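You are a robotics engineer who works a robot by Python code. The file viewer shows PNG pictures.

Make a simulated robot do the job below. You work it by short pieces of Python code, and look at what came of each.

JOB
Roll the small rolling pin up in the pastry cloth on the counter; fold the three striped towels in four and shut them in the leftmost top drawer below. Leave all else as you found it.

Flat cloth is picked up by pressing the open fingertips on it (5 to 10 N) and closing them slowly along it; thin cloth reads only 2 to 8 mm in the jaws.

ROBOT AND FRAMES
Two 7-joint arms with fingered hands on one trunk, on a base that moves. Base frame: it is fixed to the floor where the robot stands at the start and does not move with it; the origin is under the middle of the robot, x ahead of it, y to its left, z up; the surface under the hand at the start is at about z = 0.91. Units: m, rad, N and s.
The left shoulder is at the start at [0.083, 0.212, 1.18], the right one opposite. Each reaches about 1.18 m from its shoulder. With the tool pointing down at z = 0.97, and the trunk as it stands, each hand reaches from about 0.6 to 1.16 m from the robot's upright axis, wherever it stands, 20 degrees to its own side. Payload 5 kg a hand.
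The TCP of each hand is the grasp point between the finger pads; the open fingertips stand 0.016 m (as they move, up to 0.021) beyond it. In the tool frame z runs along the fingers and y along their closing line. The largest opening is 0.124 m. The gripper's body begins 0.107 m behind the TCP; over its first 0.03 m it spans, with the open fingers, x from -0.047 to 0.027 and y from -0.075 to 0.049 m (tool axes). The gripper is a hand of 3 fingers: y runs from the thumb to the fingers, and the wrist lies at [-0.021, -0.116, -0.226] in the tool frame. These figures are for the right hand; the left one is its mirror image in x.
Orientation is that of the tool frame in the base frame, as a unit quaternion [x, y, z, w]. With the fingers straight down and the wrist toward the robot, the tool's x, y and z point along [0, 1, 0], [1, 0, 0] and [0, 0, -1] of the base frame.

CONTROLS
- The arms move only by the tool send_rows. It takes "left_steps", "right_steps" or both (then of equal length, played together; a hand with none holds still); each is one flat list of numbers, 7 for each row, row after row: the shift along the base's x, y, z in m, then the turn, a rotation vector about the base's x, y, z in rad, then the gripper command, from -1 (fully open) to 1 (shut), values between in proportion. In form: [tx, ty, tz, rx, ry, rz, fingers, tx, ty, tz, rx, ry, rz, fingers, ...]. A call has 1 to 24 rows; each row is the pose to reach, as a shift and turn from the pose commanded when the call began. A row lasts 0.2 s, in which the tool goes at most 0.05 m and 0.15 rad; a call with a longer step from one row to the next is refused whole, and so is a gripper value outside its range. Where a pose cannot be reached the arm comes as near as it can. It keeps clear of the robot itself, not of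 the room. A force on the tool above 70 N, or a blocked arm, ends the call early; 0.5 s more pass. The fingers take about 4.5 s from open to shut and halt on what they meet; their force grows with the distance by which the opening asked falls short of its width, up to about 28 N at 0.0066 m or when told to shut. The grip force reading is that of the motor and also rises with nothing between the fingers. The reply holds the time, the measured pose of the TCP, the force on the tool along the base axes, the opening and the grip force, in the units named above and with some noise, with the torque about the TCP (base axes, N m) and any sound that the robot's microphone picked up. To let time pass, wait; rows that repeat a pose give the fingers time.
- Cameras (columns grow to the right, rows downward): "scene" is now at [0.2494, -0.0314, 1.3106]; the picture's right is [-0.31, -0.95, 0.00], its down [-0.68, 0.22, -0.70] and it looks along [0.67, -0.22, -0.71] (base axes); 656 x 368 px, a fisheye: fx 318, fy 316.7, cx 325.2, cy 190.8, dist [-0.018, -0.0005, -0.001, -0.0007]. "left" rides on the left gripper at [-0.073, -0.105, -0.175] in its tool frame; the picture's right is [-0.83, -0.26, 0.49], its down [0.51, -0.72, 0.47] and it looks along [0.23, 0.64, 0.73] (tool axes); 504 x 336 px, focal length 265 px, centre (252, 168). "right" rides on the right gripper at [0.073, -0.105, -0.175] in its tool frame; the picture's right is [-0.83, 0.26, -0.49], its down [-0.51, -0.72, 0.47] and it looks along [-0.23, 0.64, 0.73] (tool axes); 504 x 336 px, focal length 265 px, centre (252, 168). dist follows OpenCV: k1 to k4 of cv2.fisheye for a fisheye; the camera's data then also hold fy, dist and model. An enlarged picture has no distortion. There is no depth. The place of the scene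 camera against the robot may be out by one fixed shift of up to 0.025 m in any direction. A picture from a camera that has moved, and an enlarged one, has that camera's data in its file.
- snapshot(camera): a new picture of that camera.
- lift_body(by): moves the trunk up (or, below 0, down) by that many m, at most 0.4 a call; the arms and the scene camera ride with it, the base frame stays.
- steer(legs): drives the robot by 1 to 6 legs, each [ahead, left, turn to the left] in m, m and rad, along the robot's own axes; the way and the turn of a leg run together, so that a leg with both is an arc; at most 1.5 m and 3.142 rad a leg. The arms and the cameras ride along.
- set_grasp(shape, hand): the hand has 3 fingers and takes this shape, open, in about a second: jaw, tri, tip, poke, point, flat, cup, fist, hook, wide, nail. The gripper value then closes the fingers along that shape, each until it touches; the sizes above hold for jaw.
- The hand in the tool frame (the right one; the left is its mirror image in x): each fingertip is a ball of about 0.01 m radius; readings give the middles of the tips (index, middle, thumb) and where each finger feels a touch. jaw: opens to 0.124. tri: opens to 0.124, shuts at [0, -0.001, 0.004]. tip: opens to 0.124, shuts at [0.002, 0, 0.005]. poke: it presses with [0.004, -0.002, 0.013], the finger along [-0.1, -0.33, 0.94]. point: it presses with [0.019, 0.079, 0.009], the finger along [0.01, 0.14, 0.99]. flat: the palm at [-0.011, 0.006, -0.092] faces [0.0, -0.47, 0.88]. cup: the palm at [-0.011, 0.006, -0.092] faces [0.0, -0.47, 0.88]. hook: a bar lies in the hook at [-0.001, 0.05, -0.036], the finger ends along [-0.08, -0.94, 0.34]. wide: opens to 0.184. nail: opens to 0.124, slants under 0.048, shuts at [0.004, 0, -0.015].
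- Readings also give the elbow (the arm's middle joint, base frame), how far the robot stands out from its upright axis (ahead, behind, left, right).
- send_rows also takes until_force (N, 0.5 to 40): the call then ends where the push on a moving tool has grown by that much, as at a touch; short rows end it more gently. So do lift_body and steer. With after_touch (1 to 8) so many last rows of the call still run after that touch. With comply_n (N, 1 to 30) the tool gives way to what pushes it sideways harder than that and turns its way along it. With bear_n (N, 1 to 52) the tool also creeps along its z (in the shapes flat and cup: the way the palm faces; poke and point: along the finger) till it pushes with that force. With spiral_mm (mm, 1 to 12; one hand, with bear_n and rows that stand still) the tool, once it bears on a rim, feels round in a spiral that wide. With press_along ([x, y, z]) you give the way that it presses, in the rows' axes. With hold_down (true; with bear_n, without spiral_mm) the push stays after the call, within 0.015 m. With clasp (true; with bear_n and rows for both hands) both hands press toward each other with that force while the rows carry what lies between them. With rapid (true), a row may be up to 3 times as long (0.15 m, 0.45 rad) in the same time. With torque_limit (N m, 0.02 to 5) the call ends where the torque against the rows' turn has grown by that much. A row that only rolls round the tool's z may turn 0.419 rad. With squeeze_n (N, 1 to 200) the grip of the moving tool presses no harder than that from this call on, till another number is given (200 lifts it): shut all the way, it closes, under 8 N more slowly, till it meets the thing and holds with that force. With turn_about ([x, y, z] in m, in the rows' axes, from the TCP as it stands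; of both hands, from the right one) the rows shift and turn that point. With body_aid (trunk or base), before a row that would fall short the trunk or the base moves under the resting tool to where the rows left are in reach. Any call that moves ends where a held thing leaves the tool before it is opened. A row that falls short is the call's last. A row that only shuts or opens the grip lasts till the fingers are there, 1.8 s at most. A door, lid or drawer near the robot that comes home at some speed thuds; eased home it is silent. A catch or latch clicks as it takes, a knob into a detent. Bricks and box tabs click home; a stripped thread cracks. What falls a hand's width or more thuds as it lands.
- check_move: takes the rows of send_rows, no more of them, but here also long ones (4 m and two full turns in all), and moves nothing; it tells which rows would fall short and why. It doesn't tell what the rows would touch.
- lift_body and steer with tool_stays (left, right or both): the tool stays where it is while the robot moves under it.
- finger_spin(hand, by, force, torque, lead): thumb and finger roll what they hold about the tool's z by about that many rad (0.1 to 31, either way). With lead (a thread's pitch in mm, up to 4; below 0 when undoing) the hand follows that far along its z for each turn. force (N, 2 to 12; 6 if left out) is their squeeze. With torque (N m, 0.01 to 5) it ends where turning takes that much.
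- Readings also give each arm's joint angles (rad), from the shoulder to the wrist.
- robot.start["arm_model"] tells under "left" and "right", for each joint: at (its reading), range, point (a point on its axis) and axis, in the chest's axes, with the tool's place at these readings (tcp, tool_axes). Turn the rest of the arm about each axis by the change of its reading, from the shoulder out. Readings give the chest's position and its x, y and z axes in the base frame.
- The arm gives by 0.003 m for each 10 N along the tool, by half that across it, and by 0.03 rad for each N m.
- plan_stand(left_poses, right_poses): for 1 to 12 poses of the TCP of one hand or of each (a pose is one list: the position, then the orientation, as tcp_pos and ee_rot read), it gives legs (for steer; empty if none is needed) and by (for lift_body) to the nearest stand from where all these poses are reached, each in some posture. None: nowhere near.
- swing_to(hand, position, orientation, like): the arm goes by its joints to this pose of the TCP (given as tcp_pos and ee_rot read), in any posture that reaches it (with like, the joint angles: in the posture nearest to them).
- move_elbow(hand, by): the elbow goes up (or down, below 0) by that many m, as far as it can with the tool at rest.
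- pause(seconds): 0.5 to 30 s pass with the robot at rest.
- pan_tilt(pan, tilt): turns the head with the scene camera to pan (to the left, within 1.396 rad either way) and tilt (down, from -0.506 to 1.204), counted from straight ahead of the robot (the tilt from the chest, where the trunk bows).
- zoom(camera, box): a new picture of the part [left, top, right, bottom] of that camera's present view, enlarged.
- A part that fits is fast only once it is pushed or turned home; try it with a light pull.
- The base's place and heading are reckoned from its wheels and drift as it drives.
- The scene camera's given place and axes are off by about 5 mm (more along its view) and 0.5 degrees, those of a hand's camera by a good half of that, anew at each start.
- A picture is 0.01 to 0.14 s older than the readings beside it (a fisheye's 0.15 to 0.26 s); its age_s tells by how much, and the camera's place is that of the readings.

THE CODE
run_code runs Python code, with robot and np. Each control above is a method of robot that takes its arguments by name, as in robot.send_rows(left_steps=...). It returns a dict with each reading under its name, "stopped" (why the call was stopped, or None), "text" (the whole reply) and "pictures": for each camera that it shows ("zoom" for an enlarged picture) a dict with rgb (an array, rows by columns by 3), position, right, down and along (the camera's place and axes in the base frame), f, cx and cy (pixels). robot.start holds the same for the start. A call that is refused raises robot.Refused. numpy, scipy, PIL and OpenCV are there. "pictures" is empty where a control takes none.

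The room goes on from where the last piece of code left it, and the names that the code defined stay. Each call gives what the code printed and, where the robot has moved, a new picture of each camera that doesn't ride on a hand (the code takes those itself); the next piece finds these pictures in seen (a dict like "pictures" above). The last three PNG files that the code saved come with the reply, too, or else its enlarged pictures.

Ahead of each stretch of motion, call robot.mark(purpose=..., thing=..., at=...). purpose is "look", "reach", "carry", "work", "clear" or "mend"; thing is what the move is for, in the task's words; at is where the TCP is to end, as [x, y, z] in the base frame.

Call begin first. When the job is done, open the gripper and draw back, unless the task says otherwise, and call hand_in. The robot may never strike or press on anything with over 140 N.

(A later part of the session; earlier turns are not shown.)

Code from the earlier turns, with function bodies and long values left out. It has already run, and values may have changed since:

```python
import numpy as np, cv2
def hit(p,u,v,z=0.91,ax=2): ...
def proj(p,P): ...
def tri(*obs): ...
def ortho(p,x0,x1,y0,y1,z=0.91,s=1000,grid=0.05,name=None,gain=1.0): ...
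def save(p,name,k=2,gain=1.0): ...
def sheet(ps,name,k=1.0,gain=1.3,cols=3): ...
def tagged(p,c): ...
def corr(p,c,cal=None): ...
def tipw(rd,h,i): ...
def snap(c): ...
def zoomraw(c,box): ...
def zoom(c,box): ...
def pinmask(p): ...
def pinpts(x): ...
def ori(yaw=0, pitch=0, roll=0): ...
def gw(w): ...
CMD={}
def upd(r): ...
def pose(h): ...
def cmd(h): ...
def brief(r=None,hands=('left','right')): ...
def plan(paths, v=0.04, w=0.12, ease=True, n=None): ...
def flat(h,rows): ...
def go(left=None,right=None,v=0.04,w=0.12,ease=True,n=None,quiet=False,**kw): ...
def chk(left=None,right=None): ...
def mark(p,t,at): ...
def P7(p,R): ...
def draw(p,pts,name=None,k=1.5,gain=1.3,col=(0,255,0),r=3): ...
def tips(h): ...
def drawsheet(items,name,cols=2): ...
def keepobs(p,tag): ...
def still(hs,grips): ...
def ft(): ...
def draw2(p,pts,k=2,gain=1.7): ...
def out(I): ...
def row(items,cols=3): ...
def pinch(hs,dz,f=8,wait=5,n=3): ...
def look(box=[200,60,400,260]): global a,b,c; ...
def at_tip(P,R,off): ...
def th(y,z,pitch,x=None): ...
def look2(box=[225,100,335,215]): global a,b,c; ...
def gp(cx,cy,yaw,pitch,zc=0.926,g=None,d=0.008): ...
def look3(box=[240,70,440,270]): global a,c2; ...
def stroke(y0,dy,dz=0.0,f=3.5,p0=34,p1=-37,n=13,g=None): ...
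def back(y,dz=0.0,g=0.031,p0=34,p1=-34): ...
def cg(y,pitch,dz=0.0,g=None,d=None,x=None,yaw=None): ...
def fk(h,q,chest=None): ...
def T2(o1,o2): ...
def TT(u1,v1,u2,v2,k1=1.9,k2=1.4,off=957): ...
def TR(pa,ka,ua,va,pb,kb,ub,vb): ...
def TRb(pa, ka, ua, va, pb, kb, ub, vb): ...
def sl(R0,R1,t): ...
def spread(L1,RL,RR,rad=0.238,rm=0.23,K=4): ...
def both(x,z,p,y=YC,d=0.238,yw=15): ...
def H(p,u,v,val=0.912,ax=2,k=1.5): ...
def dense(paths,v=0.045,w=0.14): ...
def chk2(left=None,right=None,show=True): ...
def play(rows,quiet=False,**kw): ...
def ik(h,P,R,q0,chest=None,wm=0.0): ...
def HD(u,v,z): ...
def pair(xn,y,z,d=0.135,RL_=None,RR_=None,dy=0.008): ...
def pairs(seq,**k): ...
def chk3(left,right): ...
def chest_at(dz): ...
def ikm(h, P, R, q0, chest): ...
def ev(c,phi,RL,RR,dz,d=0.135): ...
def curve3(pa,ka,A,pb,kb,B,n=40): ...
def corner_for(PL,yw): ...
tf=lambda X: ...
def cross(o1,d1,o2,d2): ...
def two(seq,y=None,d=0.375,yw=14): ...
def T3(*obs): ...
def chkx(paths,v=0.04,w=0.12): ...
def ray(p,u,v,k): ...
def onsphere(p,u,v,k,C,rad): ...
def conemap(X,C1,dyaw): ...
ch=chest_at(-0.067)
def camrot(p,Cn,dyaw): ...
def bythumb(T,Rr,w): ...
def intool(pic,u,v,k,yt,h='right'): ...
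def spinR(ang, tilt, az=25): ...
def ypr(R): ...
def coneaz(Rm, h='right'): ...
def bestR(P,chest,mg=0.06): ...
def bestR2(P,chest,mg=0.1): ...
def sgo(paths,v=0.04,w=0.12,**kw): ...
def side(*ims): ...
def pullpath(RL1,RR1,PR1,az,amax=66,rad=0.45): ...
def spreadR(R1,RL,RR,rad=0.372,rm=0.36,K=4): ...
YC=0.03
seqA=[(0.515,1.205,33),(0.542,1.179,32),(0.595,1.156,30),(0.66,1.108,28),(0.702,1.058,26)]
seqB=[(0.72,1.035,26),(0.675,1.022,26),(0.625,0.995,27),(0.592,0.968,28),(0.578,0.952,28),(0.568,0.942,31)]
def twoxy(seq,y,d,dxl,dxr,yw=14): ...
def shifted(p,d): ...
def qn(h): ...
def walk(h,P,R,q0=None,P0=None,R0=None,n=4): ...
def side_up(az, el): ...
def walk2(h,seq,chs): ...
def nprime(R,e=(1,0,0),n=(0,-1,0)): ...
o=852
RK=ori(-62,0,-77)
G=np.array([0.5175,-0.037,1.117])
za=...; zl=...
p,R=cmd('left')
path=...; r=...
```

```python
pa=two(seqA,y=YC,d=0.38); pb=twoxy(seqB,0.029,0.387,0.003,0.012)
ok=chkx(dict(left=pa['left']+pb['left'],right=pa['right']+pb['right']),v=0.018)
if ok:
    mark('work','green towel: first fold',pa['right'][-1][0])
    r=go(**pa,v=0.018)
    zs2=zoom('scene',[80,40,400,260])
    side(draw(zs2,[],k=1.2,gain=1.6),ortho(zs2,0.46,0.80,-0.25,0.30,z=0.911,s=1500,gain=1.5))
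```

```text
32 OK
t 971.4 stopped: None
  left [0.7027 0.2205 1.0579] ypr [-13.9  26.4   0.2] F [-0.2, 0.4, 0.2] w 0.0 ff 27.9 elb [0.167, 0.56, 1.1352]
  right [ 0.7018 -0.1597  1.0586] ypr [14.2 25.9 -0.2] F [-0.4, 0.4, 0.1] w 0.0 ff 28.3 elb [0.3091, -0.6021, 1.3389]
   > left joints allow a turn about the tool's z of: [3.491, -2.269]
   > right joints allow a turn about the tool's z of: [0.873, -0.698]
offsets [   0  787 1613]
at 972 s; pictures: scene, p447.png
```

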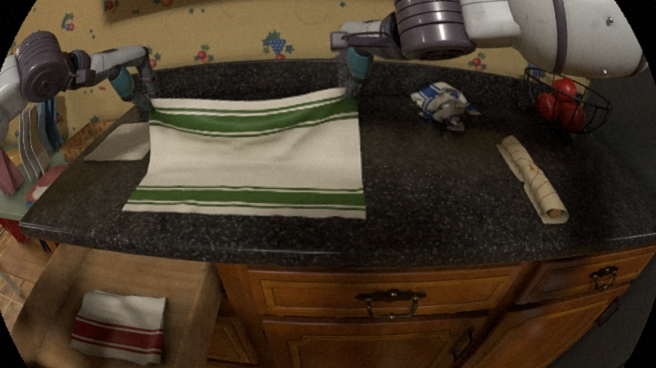

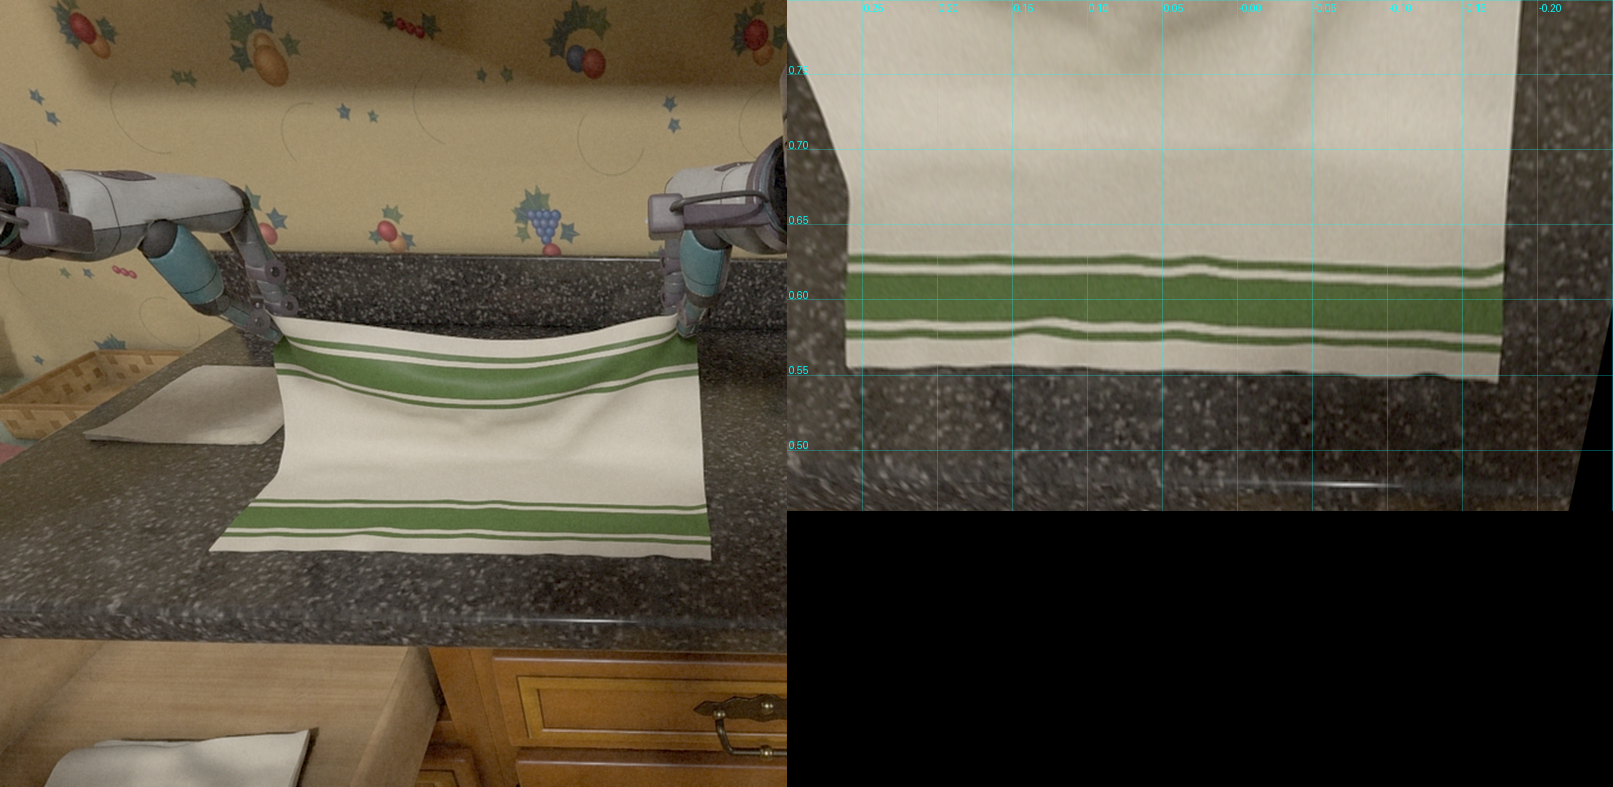

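```python
pb=twoxy(seqB,0.031,0.388,0.004,0.012)
if chkx(pb,v=0.018):
    mark('work','green towel: first fold',pb['right'][-1][0])
    r=go(**pb,v=0.018)
    zs2=zoom('scene',[80,110,400,260])
    side(draw(zs2,[],k=1.3,gain=1.6),ortho(zs2,0.46,0.80,-0.25,0.30,z=0.913,s=1700,gain=1.5))
    side(draw(zoom('left',[190,160,400,300]),[],k=1.8,gain=1.2),draw(zoom('right',[104,160,314,300]),[],k=1.8,gain=1.4))
```

```text
15 OK
t 975.6 stopped: None
  left [0.572  0.2251 0.9424] ypr [-10.8  31.   -0. ] F [-0.1, 0.3, 0.1] w 0.0 ff 28.2 elb [0.0408, 0.588, 1.104]
  right [ 0.58   -0.1635  0.9426] ypr [16.9 31.2 -0.1] F [-0.2, 0.8, 0.1] w 0.0 ff 28.1 elb [0.3158, -0.6481, 1.25]
   > left joints allow a turn about the tool's z of: [0.349, -1.92]
   > right joints allow a turn about the tool's z of: [1.222, -3.316]
offsets [   0  852 1788]
offsets [   0  907 1814]
at 976 s; pictures: scene, p448.png, p449.png
```

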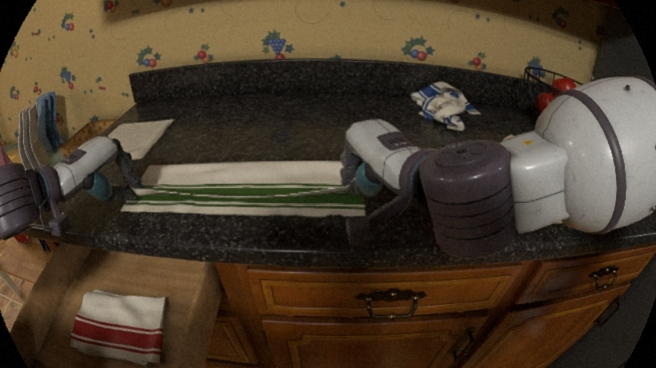

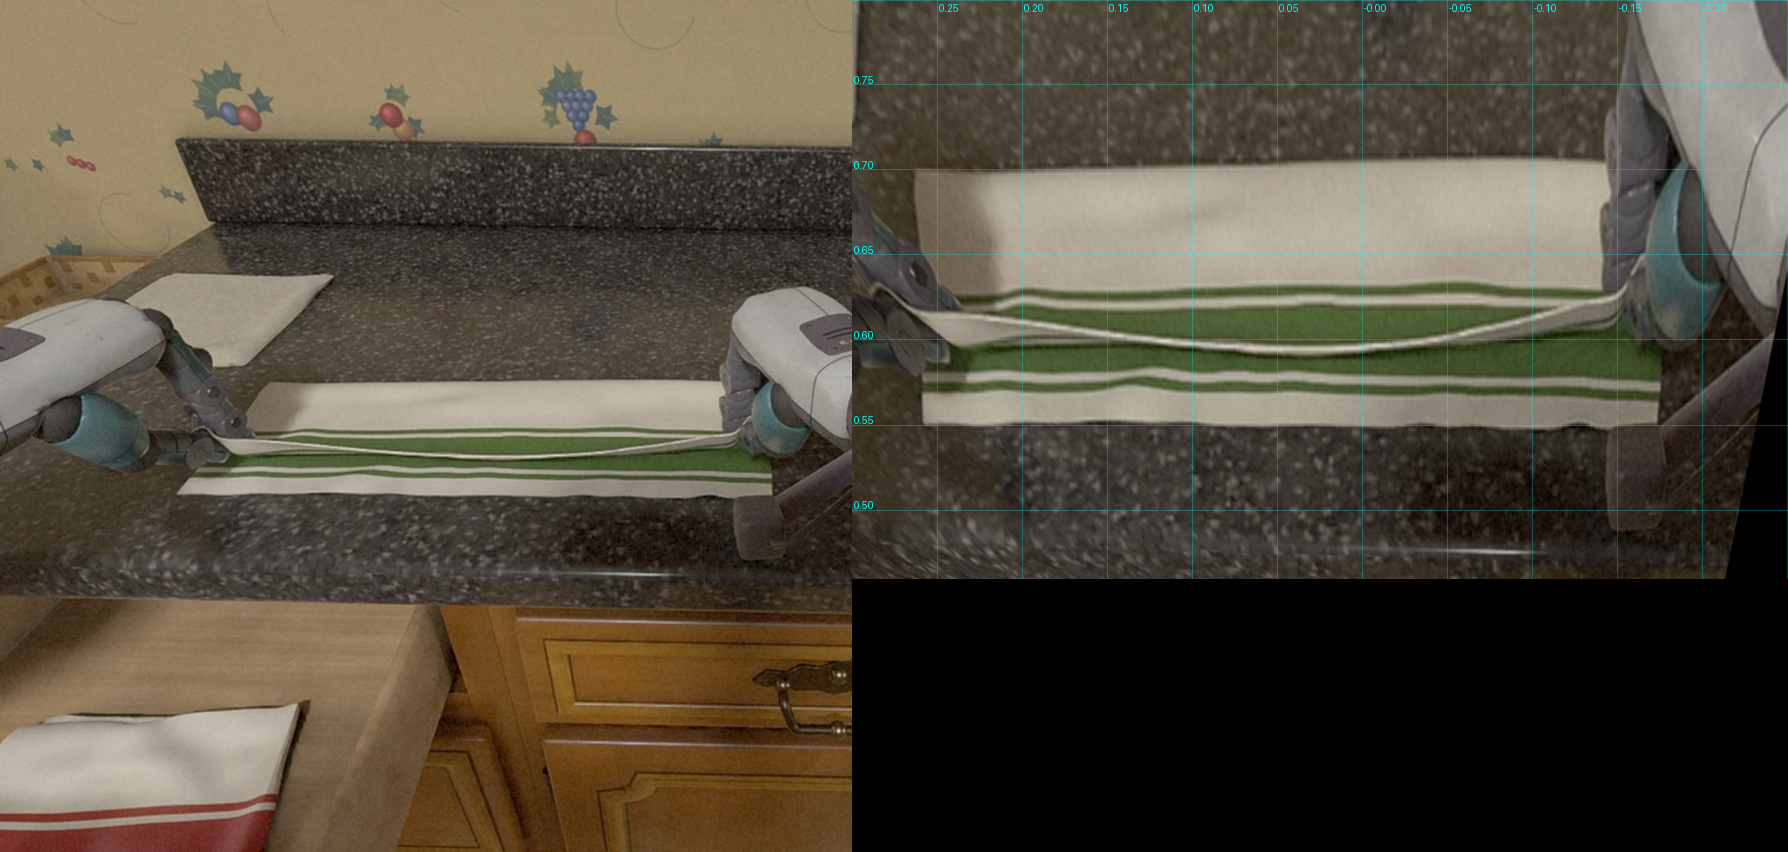

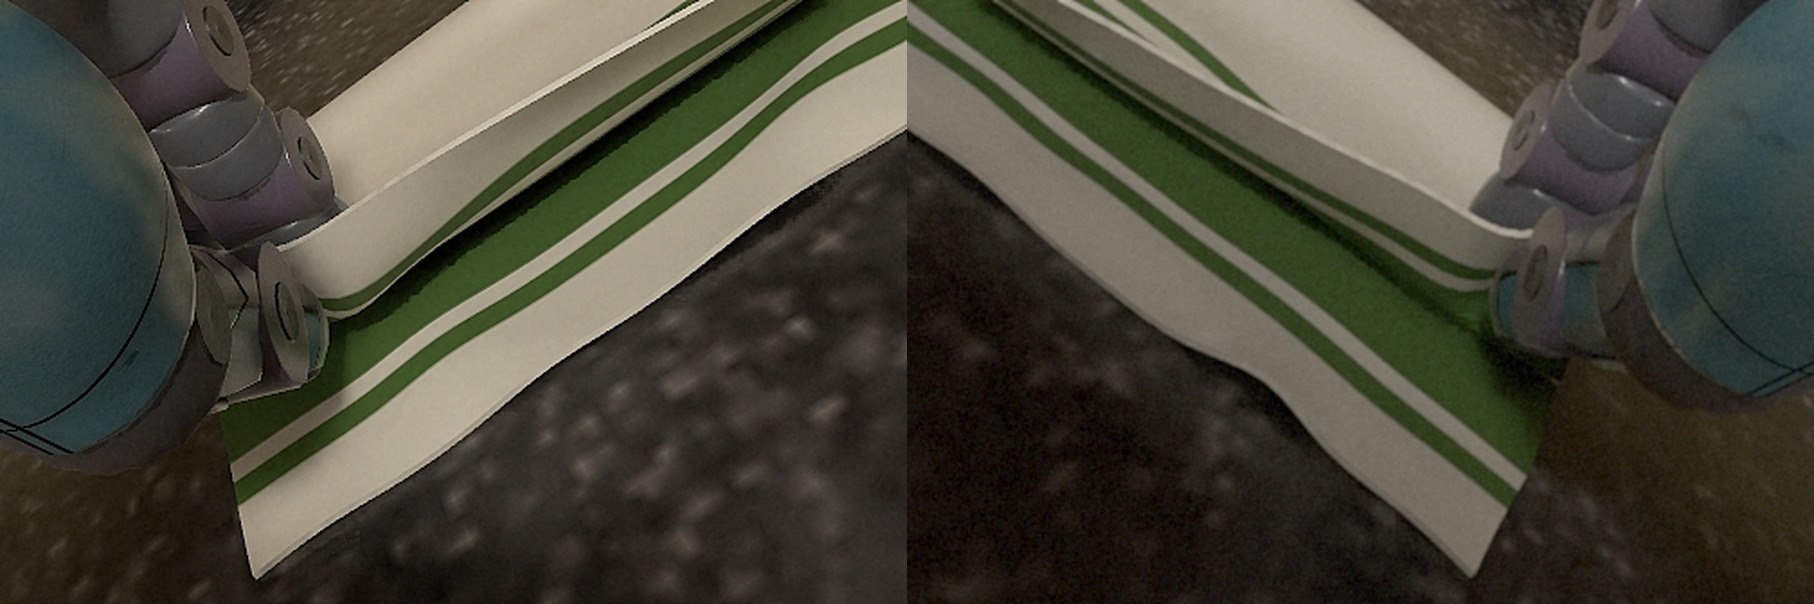

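```python
pL,RL=cmd('left'); pR,RR=cmd('right'); up=np.array([0,0,0.004])
path=dict(left=[((0.548,0.238,0.96),RL,None),((0.57,0.24,1.03),ori(-35,20,4),gw(0.05))],
          right=[((0.556,-0.215,0.957),ori(22,26),None),((0.62,-0.30,1.05),ori(35,18),gw(0.04))])
if chkx(path,v=0.025):
    mark('clear','green towel',(0.57,0.24,1.03))
    r=play(dict(left=[(pL+up/2,RL,gw(0.026)),(pL+up,RL,gw(0.026)),(pL+up,RL,gw(0.026))],right=[(pR+up/2,RR,gw(0.026)),(pR+up,RR,gw(0.026)),(pR+up,RR,gw(0.026))]),quiet=True)
    r=go(**path,v=0.022)
    zs2=zoom('scene',[80,110,400,260])
    side(draw(zs2,[],k=1.3,gain=1.6),ortho(zs2,0.46,0.80,-0.25,0.30,z=0.914,s=1700,gain=1.5))
```

```text
10 OK
t 979.6 stopped: None
  left [0.5709 0.2405 1.0295] ypr [-34.8  20.2   4.1] F [0.1, 0.6, 0.5] w 0.049 ff 0.2 elb [0.0539, 0.5871, 1.1199]
  right [ 0.6213 -0.3007  1.0496] ypr [34.7 17.9 -0.1] F [-0.1, 0.2, 0.0] w 0.0388 ff 0.0 elb [0.158, -0.6801, 1.3759]
   > left joints allow a turn about the tool's z of: [3.316, -2.618]
   > right joints allow a turn about the tool's z of: [0.0, 0.0]
offsets [   0  852 1788]
at 980 s; pictures: scene, p450.png
```

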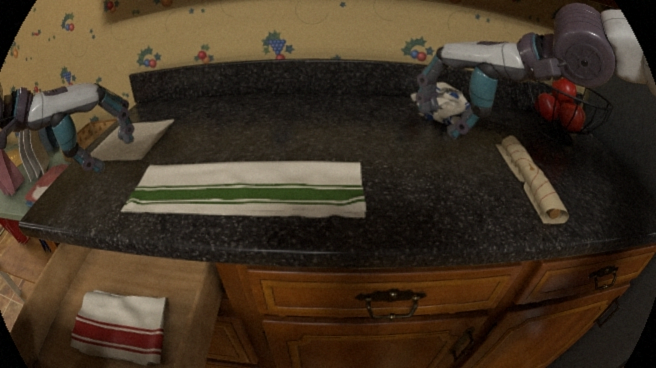

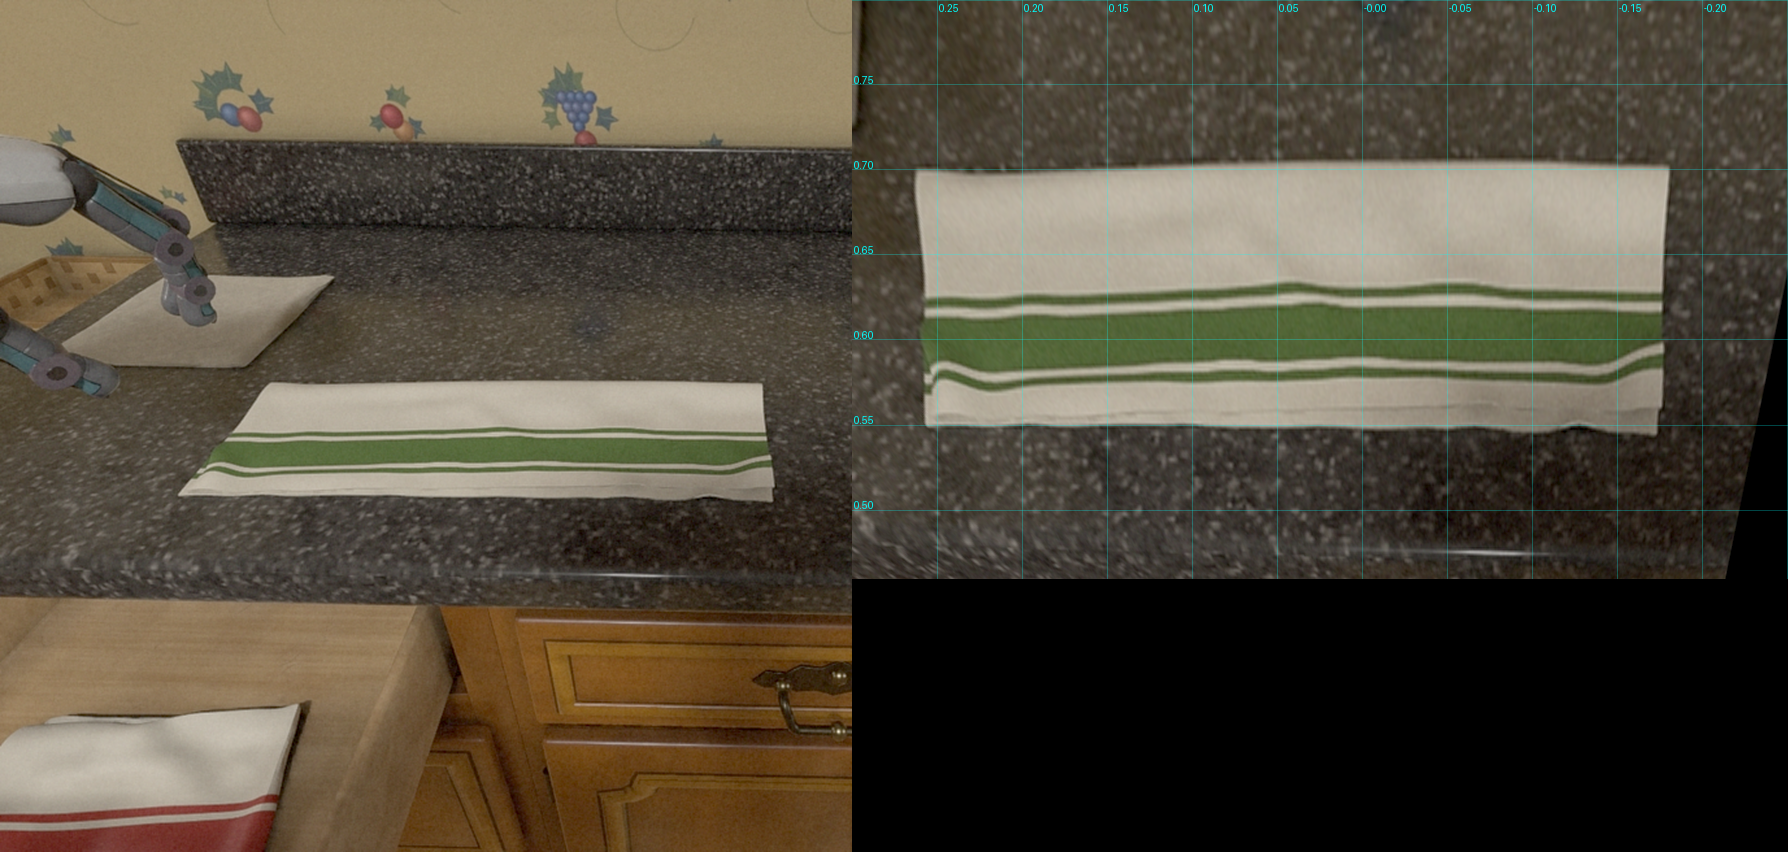

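```python
l_=snap('left'); out(draw(l_,[],k=2.2,gain=1.2))
def layp(x,y0,y1,zf=0.751,pe=20):
    # touchdown at y0, fold end (TCP) at y1
    s=(y0-y1)/0.23
    return [((x,y0+0.005,0.972+zf-0.751),ori(-89,0.5,4)),((x,y0-0.005*s,0.935+zf-0.751),ori(-89,0.5,4)),((x,y0-0.06*s,0.90+zf-0.751),ori(-89,4,4)),((x,y0-0.125*s,0.833+zf-0.751),ori(-89,pe*0.6,4)),((x,y0-0.175*s,0.768+zf-0.751),ori(-89,pe,4)),((x,y1,zf),ori(-89,pe,4))]
for bx,by in [(-0.086,-0.098),(-0.15,-0.098),(-0.19,-0.098),(-0.23,-0.098),(-0.19,-0.15)]:
    Bn=np.array([bx,by,0]); q=qn('left'); o=[]
    for P,R in [((0.62,0.04,0.94),ori(-89,0.5,7)),((0.62,0.04,1.16),ori(-89,0.5,7)),((0.40,0.33,1.15),ori(-89,0.5,7))]+layp(0.268,0.37,0.145):
        q,e,m,j,el=ikm('left',np.array(P)-Bn,R,q,ch); o.append((round(float(e),3),round(float(m),2),j))
    print(bx,by,o)
```

```text
-0.086 -0.098 [(0.0, 0.35, 1), (0.0, 0.3, 2), (0.0, 0.35, 6), (0.0, 0.28, 4), (0.0, 0.24, 4), (0.0, 0.16, 4), (0.0, 0.11, 4), (0.0, 0.14, 4), (0.0, 0.08, 4)]
-0.15 -0.098 [(0.0, 0.29, 2), (0.0, 0.2, 2), (0.0, 0.38, 6), (0.0, 0.38, 4), (0.0, 0.34, 4), (0.0, 0.26, 4), (0.0, 0.22, 4), (0.0, 0.25, 4), (0.0, 0.19, 4)]
-0.19 -0.098 [(0.0, 0.22, 2), (0.0, 0.14, 2), (0.0, 0.39, 6), (0.0, 0.45, 4), (0.0, 0.41, 4), (0.0, 0.34, 4), (0.0, 0.3, 4), (0.0, 0.32, 4), (0.0, 0.27, 4)]
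-0.23 -0.098 [(0.0, 0.15, 2), (0.0, 0.06, 2), (0.0, 0.39, 6), (0.0, 0.52, 6), (0.0, 0.49, 1), (0.0, 0.41, 4), (0.0, 0.35, 1), (0.0, 0.35, 1), (0.0, 0.35, 4)]
-0.19 -0.15 [(0.0, 0.29, 2), (0.0, 0.2, 2), (0.0, 0.34, 6), (0.0, 0.38, 6), (0.0, 0.45, 6), (0.0, 0.43, 4), (0.0, 0.38, 4), (0.0, 0.4, 4), (0.0, 0.33, 4)]
at 980 s; pictures: p451.png
```

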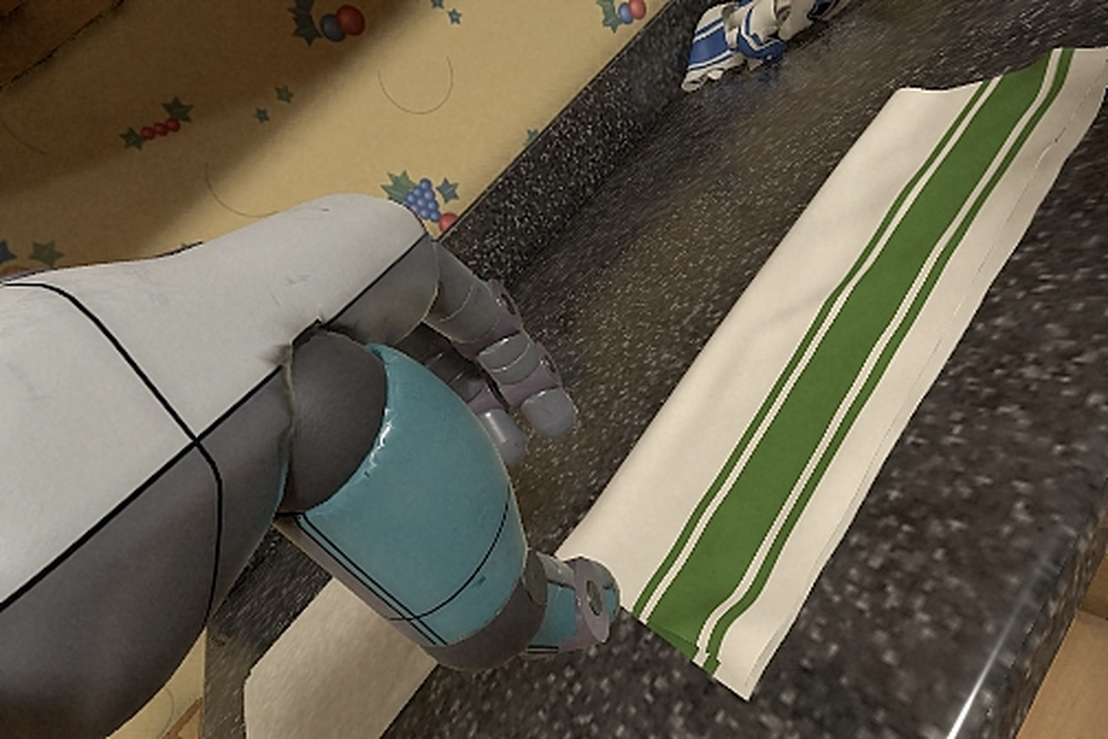

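```python
print([H(l_,u,v,0.914,2,2.2) for u,v in [(749,700),(638,618),(1052,48),(985,82),(898,88)]])
wp=[((0.62,0.04,1.16),ori(-89,0.5,7)),((0.42,0.30,1.15),ori(-89,0.5,7))]+layp(0.268,0.37,0.145)
print(robot.check_move(left_steps=flat('left',[(np.array(P),R,0.0) for P,R in wp]))['text'])
```

```text
[array([0.5402, 0.2506, 0.914 ]), array([0.6105, 0.2522, 0.914 ]), array([ 0.5944, -0.213 ,  0.914 ]), array([ 0.6263, -0.1912,  0.914 ]), array([ 0.7023, -0.2201,  0.914 ])]
every row is in reach
left fingertips at the last pose, as now bent (base frame): [[0.261, 0.111, 0.758], [0.285, 0.112, 0.759], [0.269, 0.178, 0.735]]
at 980 s; pictures: scene
```

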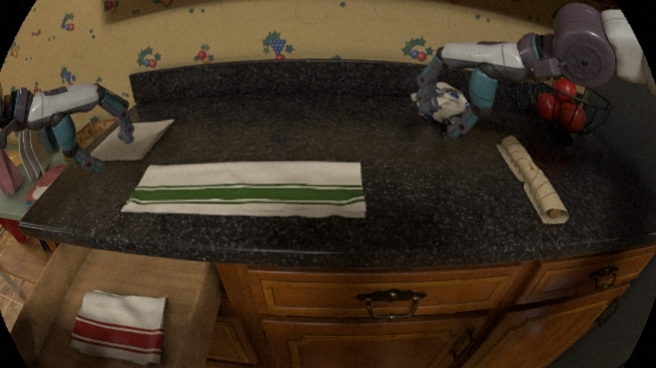

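```python
RP=ori(-89,0.5,7); C=np.array([0.616,0.035,0.942])
path=dict(left=[((0.605,0.10,1.0),ori(-72,6,6),gw(0.062)),(C+[0,0,0.015],RP,None),(C,RP,None)])
if chkx(path,v=0.03):
    mark('reach','green towel: middle of the strip',C)
    r=go(**path,v=0.03)
    print(tips('left'))
    zs2=zoom('scene',[80,110,400,260])
    side(draw(zs2,[],k=1.3,gain=1.6),draw(snap('left'),[],k=1.8,gain=1.2))
```

```text
11 OK
t 982.2 stopped: None
  left [0.6164 0.0349 0.9416] ypr [-88.9   0.5   6.8] F [-0.2, 0.3, 0.6] w 0.061 ff 0.0 elb [0.308, 0.478, 1.147]
   > left joints allow a turn about the tool's z of: [1.571, -2.967]
[array([ 0.6097, -0.0062,  0.9361]), array([ 0.6342, -0.0059,  0.9381]), array([0.6161, 0.0765, 0.9371])]
offsets [   0  852 1759]
at 982 s; pictures: scene, p452.png
```

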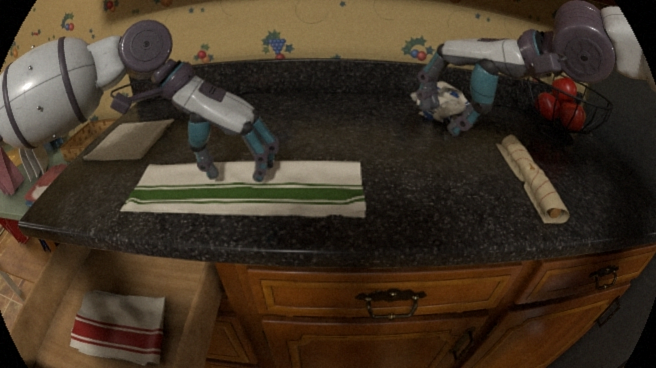

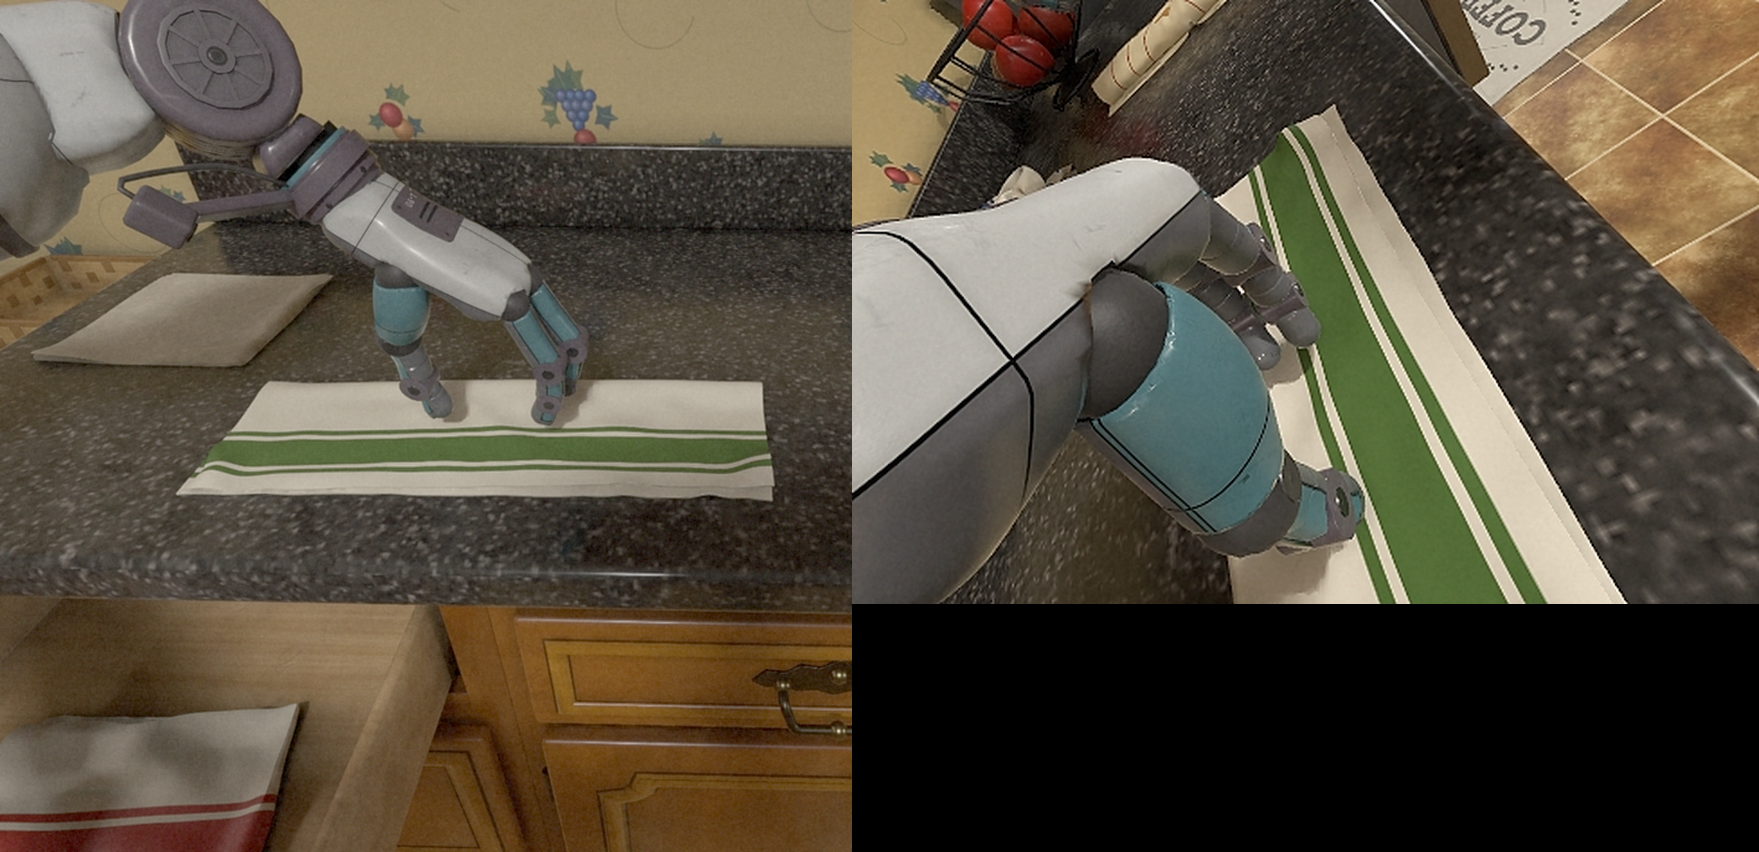

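```python
mark('work','green towel: second fold',(0.616,0.035,1.158))
r=pinch(['left'],0.008); CMD.clear()
zs2=zoom('scene',[130,110,350,240]); side(draw(zs2,[],k=1.3,gain=1.6),draw(snap('left'),[],k=1.8,gain=1.2))
```

```text
t 987.0 stopped: None
  left [0.6176 0.0345 0.9315] ypr [-88.8   0.6   7.1] F [1.6, -0.7, 8.8] w 0.0 ff 27.7 elb [0.3079, 0.478, 1.144]
   > left joints allow a turn about the tool's z of: [1.571, -2.967]
offsets [   0  852 1759]
at 987 s; pictures: scene, p453.png
```

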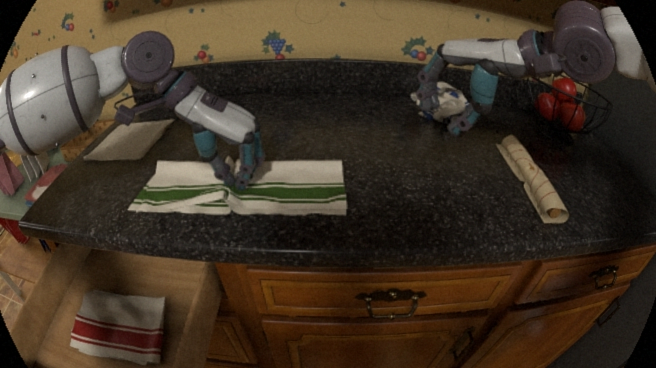

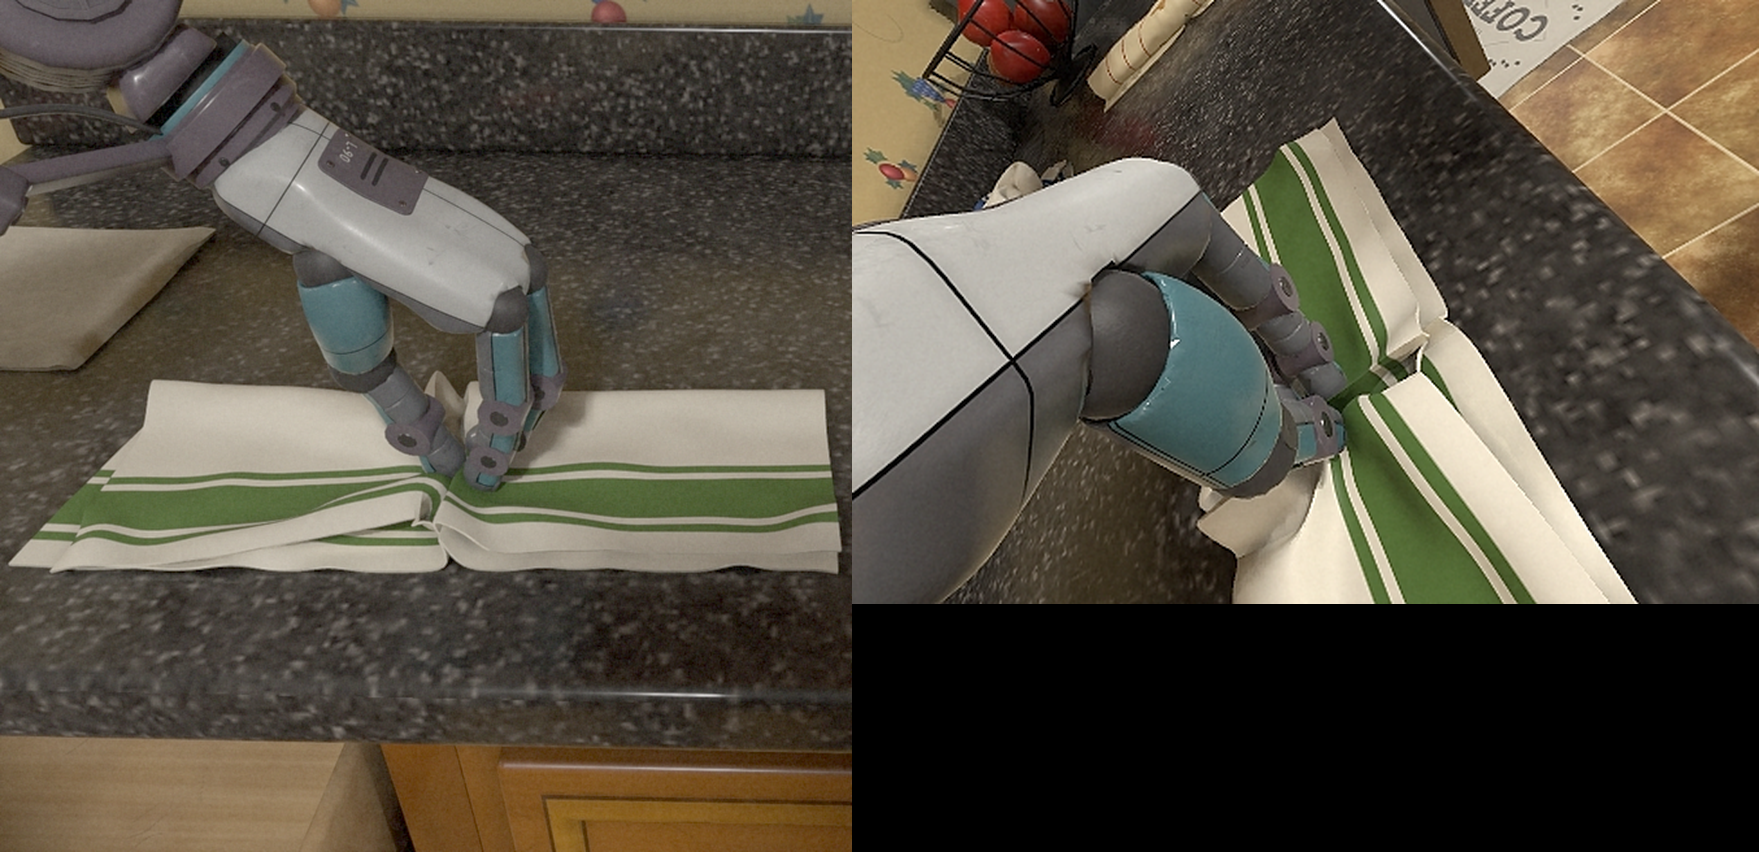

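```python
p,R=cmd('left')
r=go(left=[(p+[0,0,0.055],R,None)],v=0.012)
zs2=zoom('scene',[130,100,350,230]); side(draw(zs2,[],k=1.3,gain=1.6),draw(snap('left'),[],k=1.8,gain=1.2))
```

```text
t 988.7 stopped: None
  left [0.6168 0.0355 0.9824] ypr [-88.8   0.5   6.9] F [-0.3, 0.4, 0.1] w 0.0 ff 28.0 elb [0.307, 0.4749, 1.1671]
   > left joints allow a turn about the tool's z of: [1.571, -2.793]
offsets [   0  852 1759]
at 989 s; pictures: scene, p454.png
```

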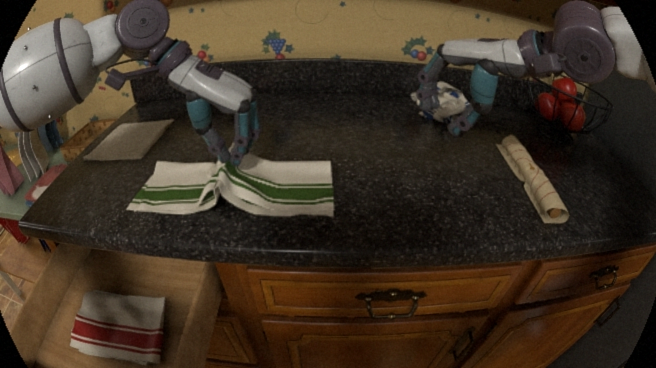

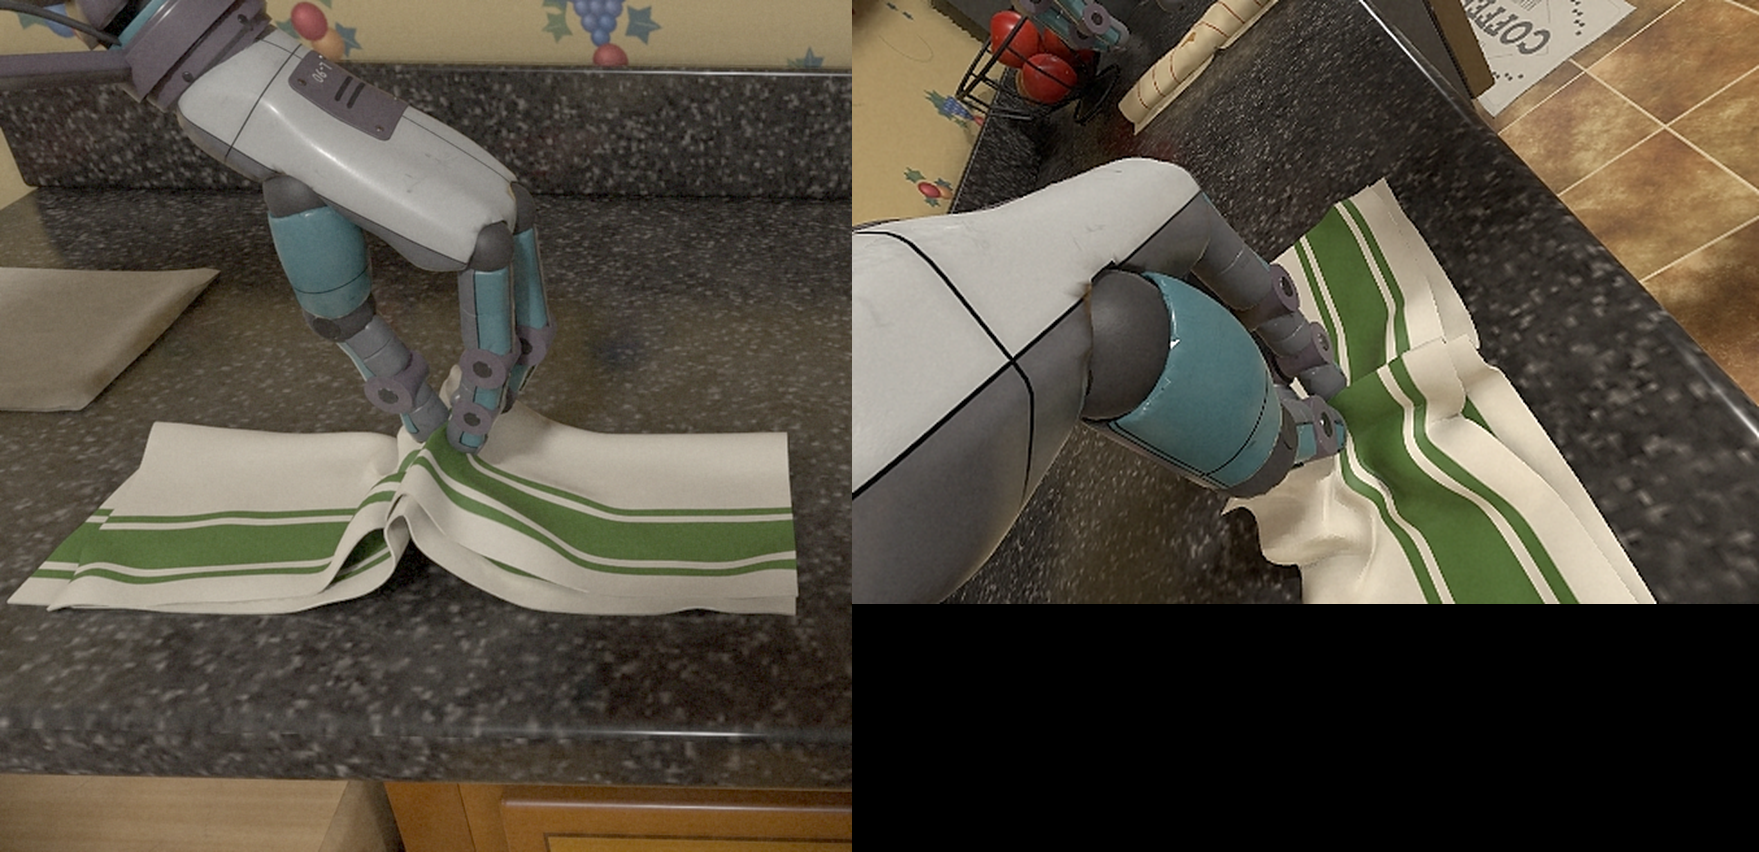

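```python
p,R=cmd('left')
r=go(left=[((p[0],p[1],1.17),R,None)],v=0.016)
upd(robot.pause(seconds=1.5))
zs2=zoom('scene',[130,20,330,220]); side(draw(zs2,[],k=1.4,gain=1.6),draw(snap('left'),[],k=1.1,gain=1.2),draw(snap('right'),[],k=1.0,gain=1.2))
```

```text
t 992.1 stopped: None
  left [0.6165 0.0353 1.1658] ypr [-88.9   0.5   7. ] F [0.0, 0.4, 0.1] w 0.0 ff 27.5 elb [0.314, 0.4489, 1.2419]
   > left joints allow a turn about the tool's z of: [1.047, -2.618]
offsets [   0  918 1472 1976]
at 994 s; pictures: scene, p455.png
```

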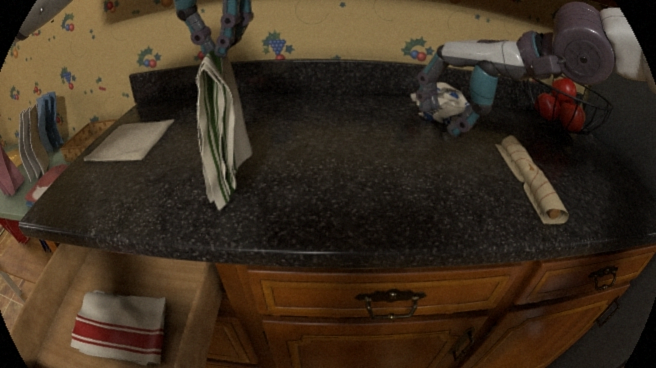

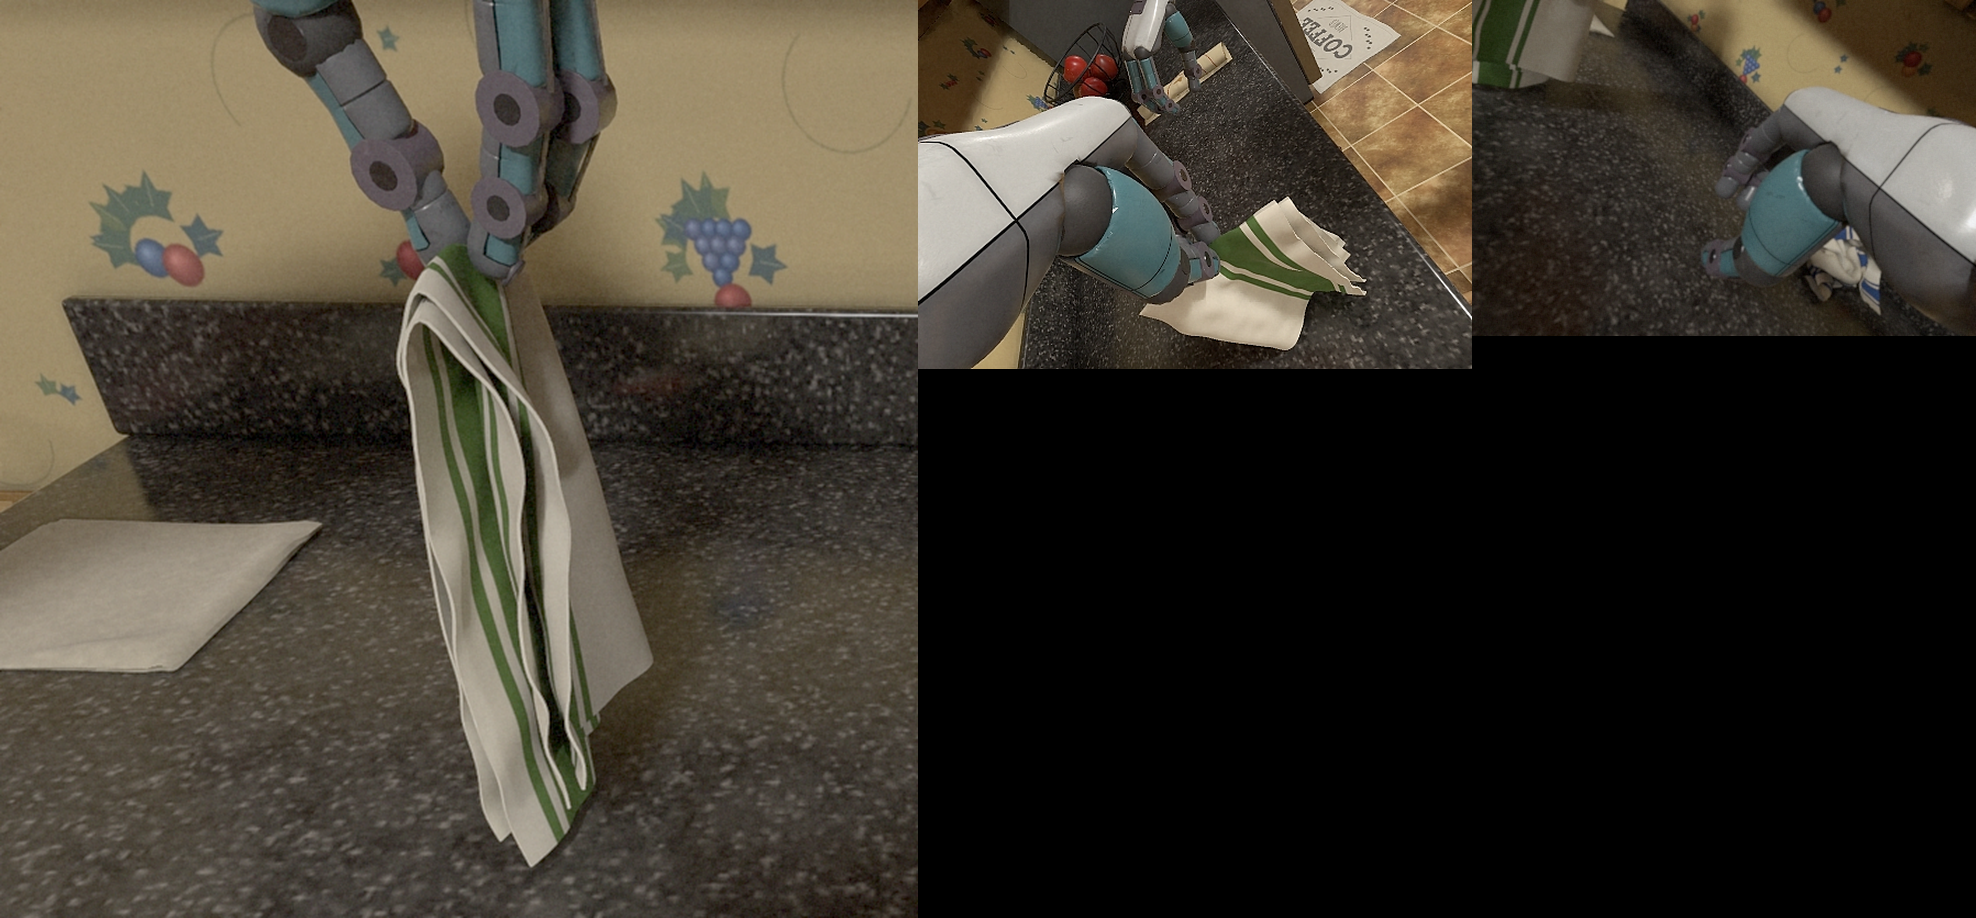

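```python
zs2s=shifted(zs2,(0,-0.0035,-0.003))
print([H(zs2s,u,v,0.555,0,1.4) for u,v in [(501,840),(531,866),(570,808),(584,787)]], H(zs2s,652,662,0.68,0,1.4))
mark('look','leftmost top drawer',pose('left')[0])
r=upd(robot.pan_tilt(pan=0.65,tilt=1.0))
s=snap('scene'); side(draw(s,[],k=1.4,gain=1.6),ortho(s,0.10,0.52,0.03,0.56,z=0.735,s=1700,gain=1.8))
```

```text
[array([0.555 , 0.0595, 0.9306]), array([0.555 , 0.0494, 0.9155]), array([0.555 , 0.0264, 0.9486]), array([0.555 , 0.0186, 0.9599])] [0.68   0.013  0.9459]
offsets [   0  918 1820]
at 996 s; pictures: scene, p456.png
```

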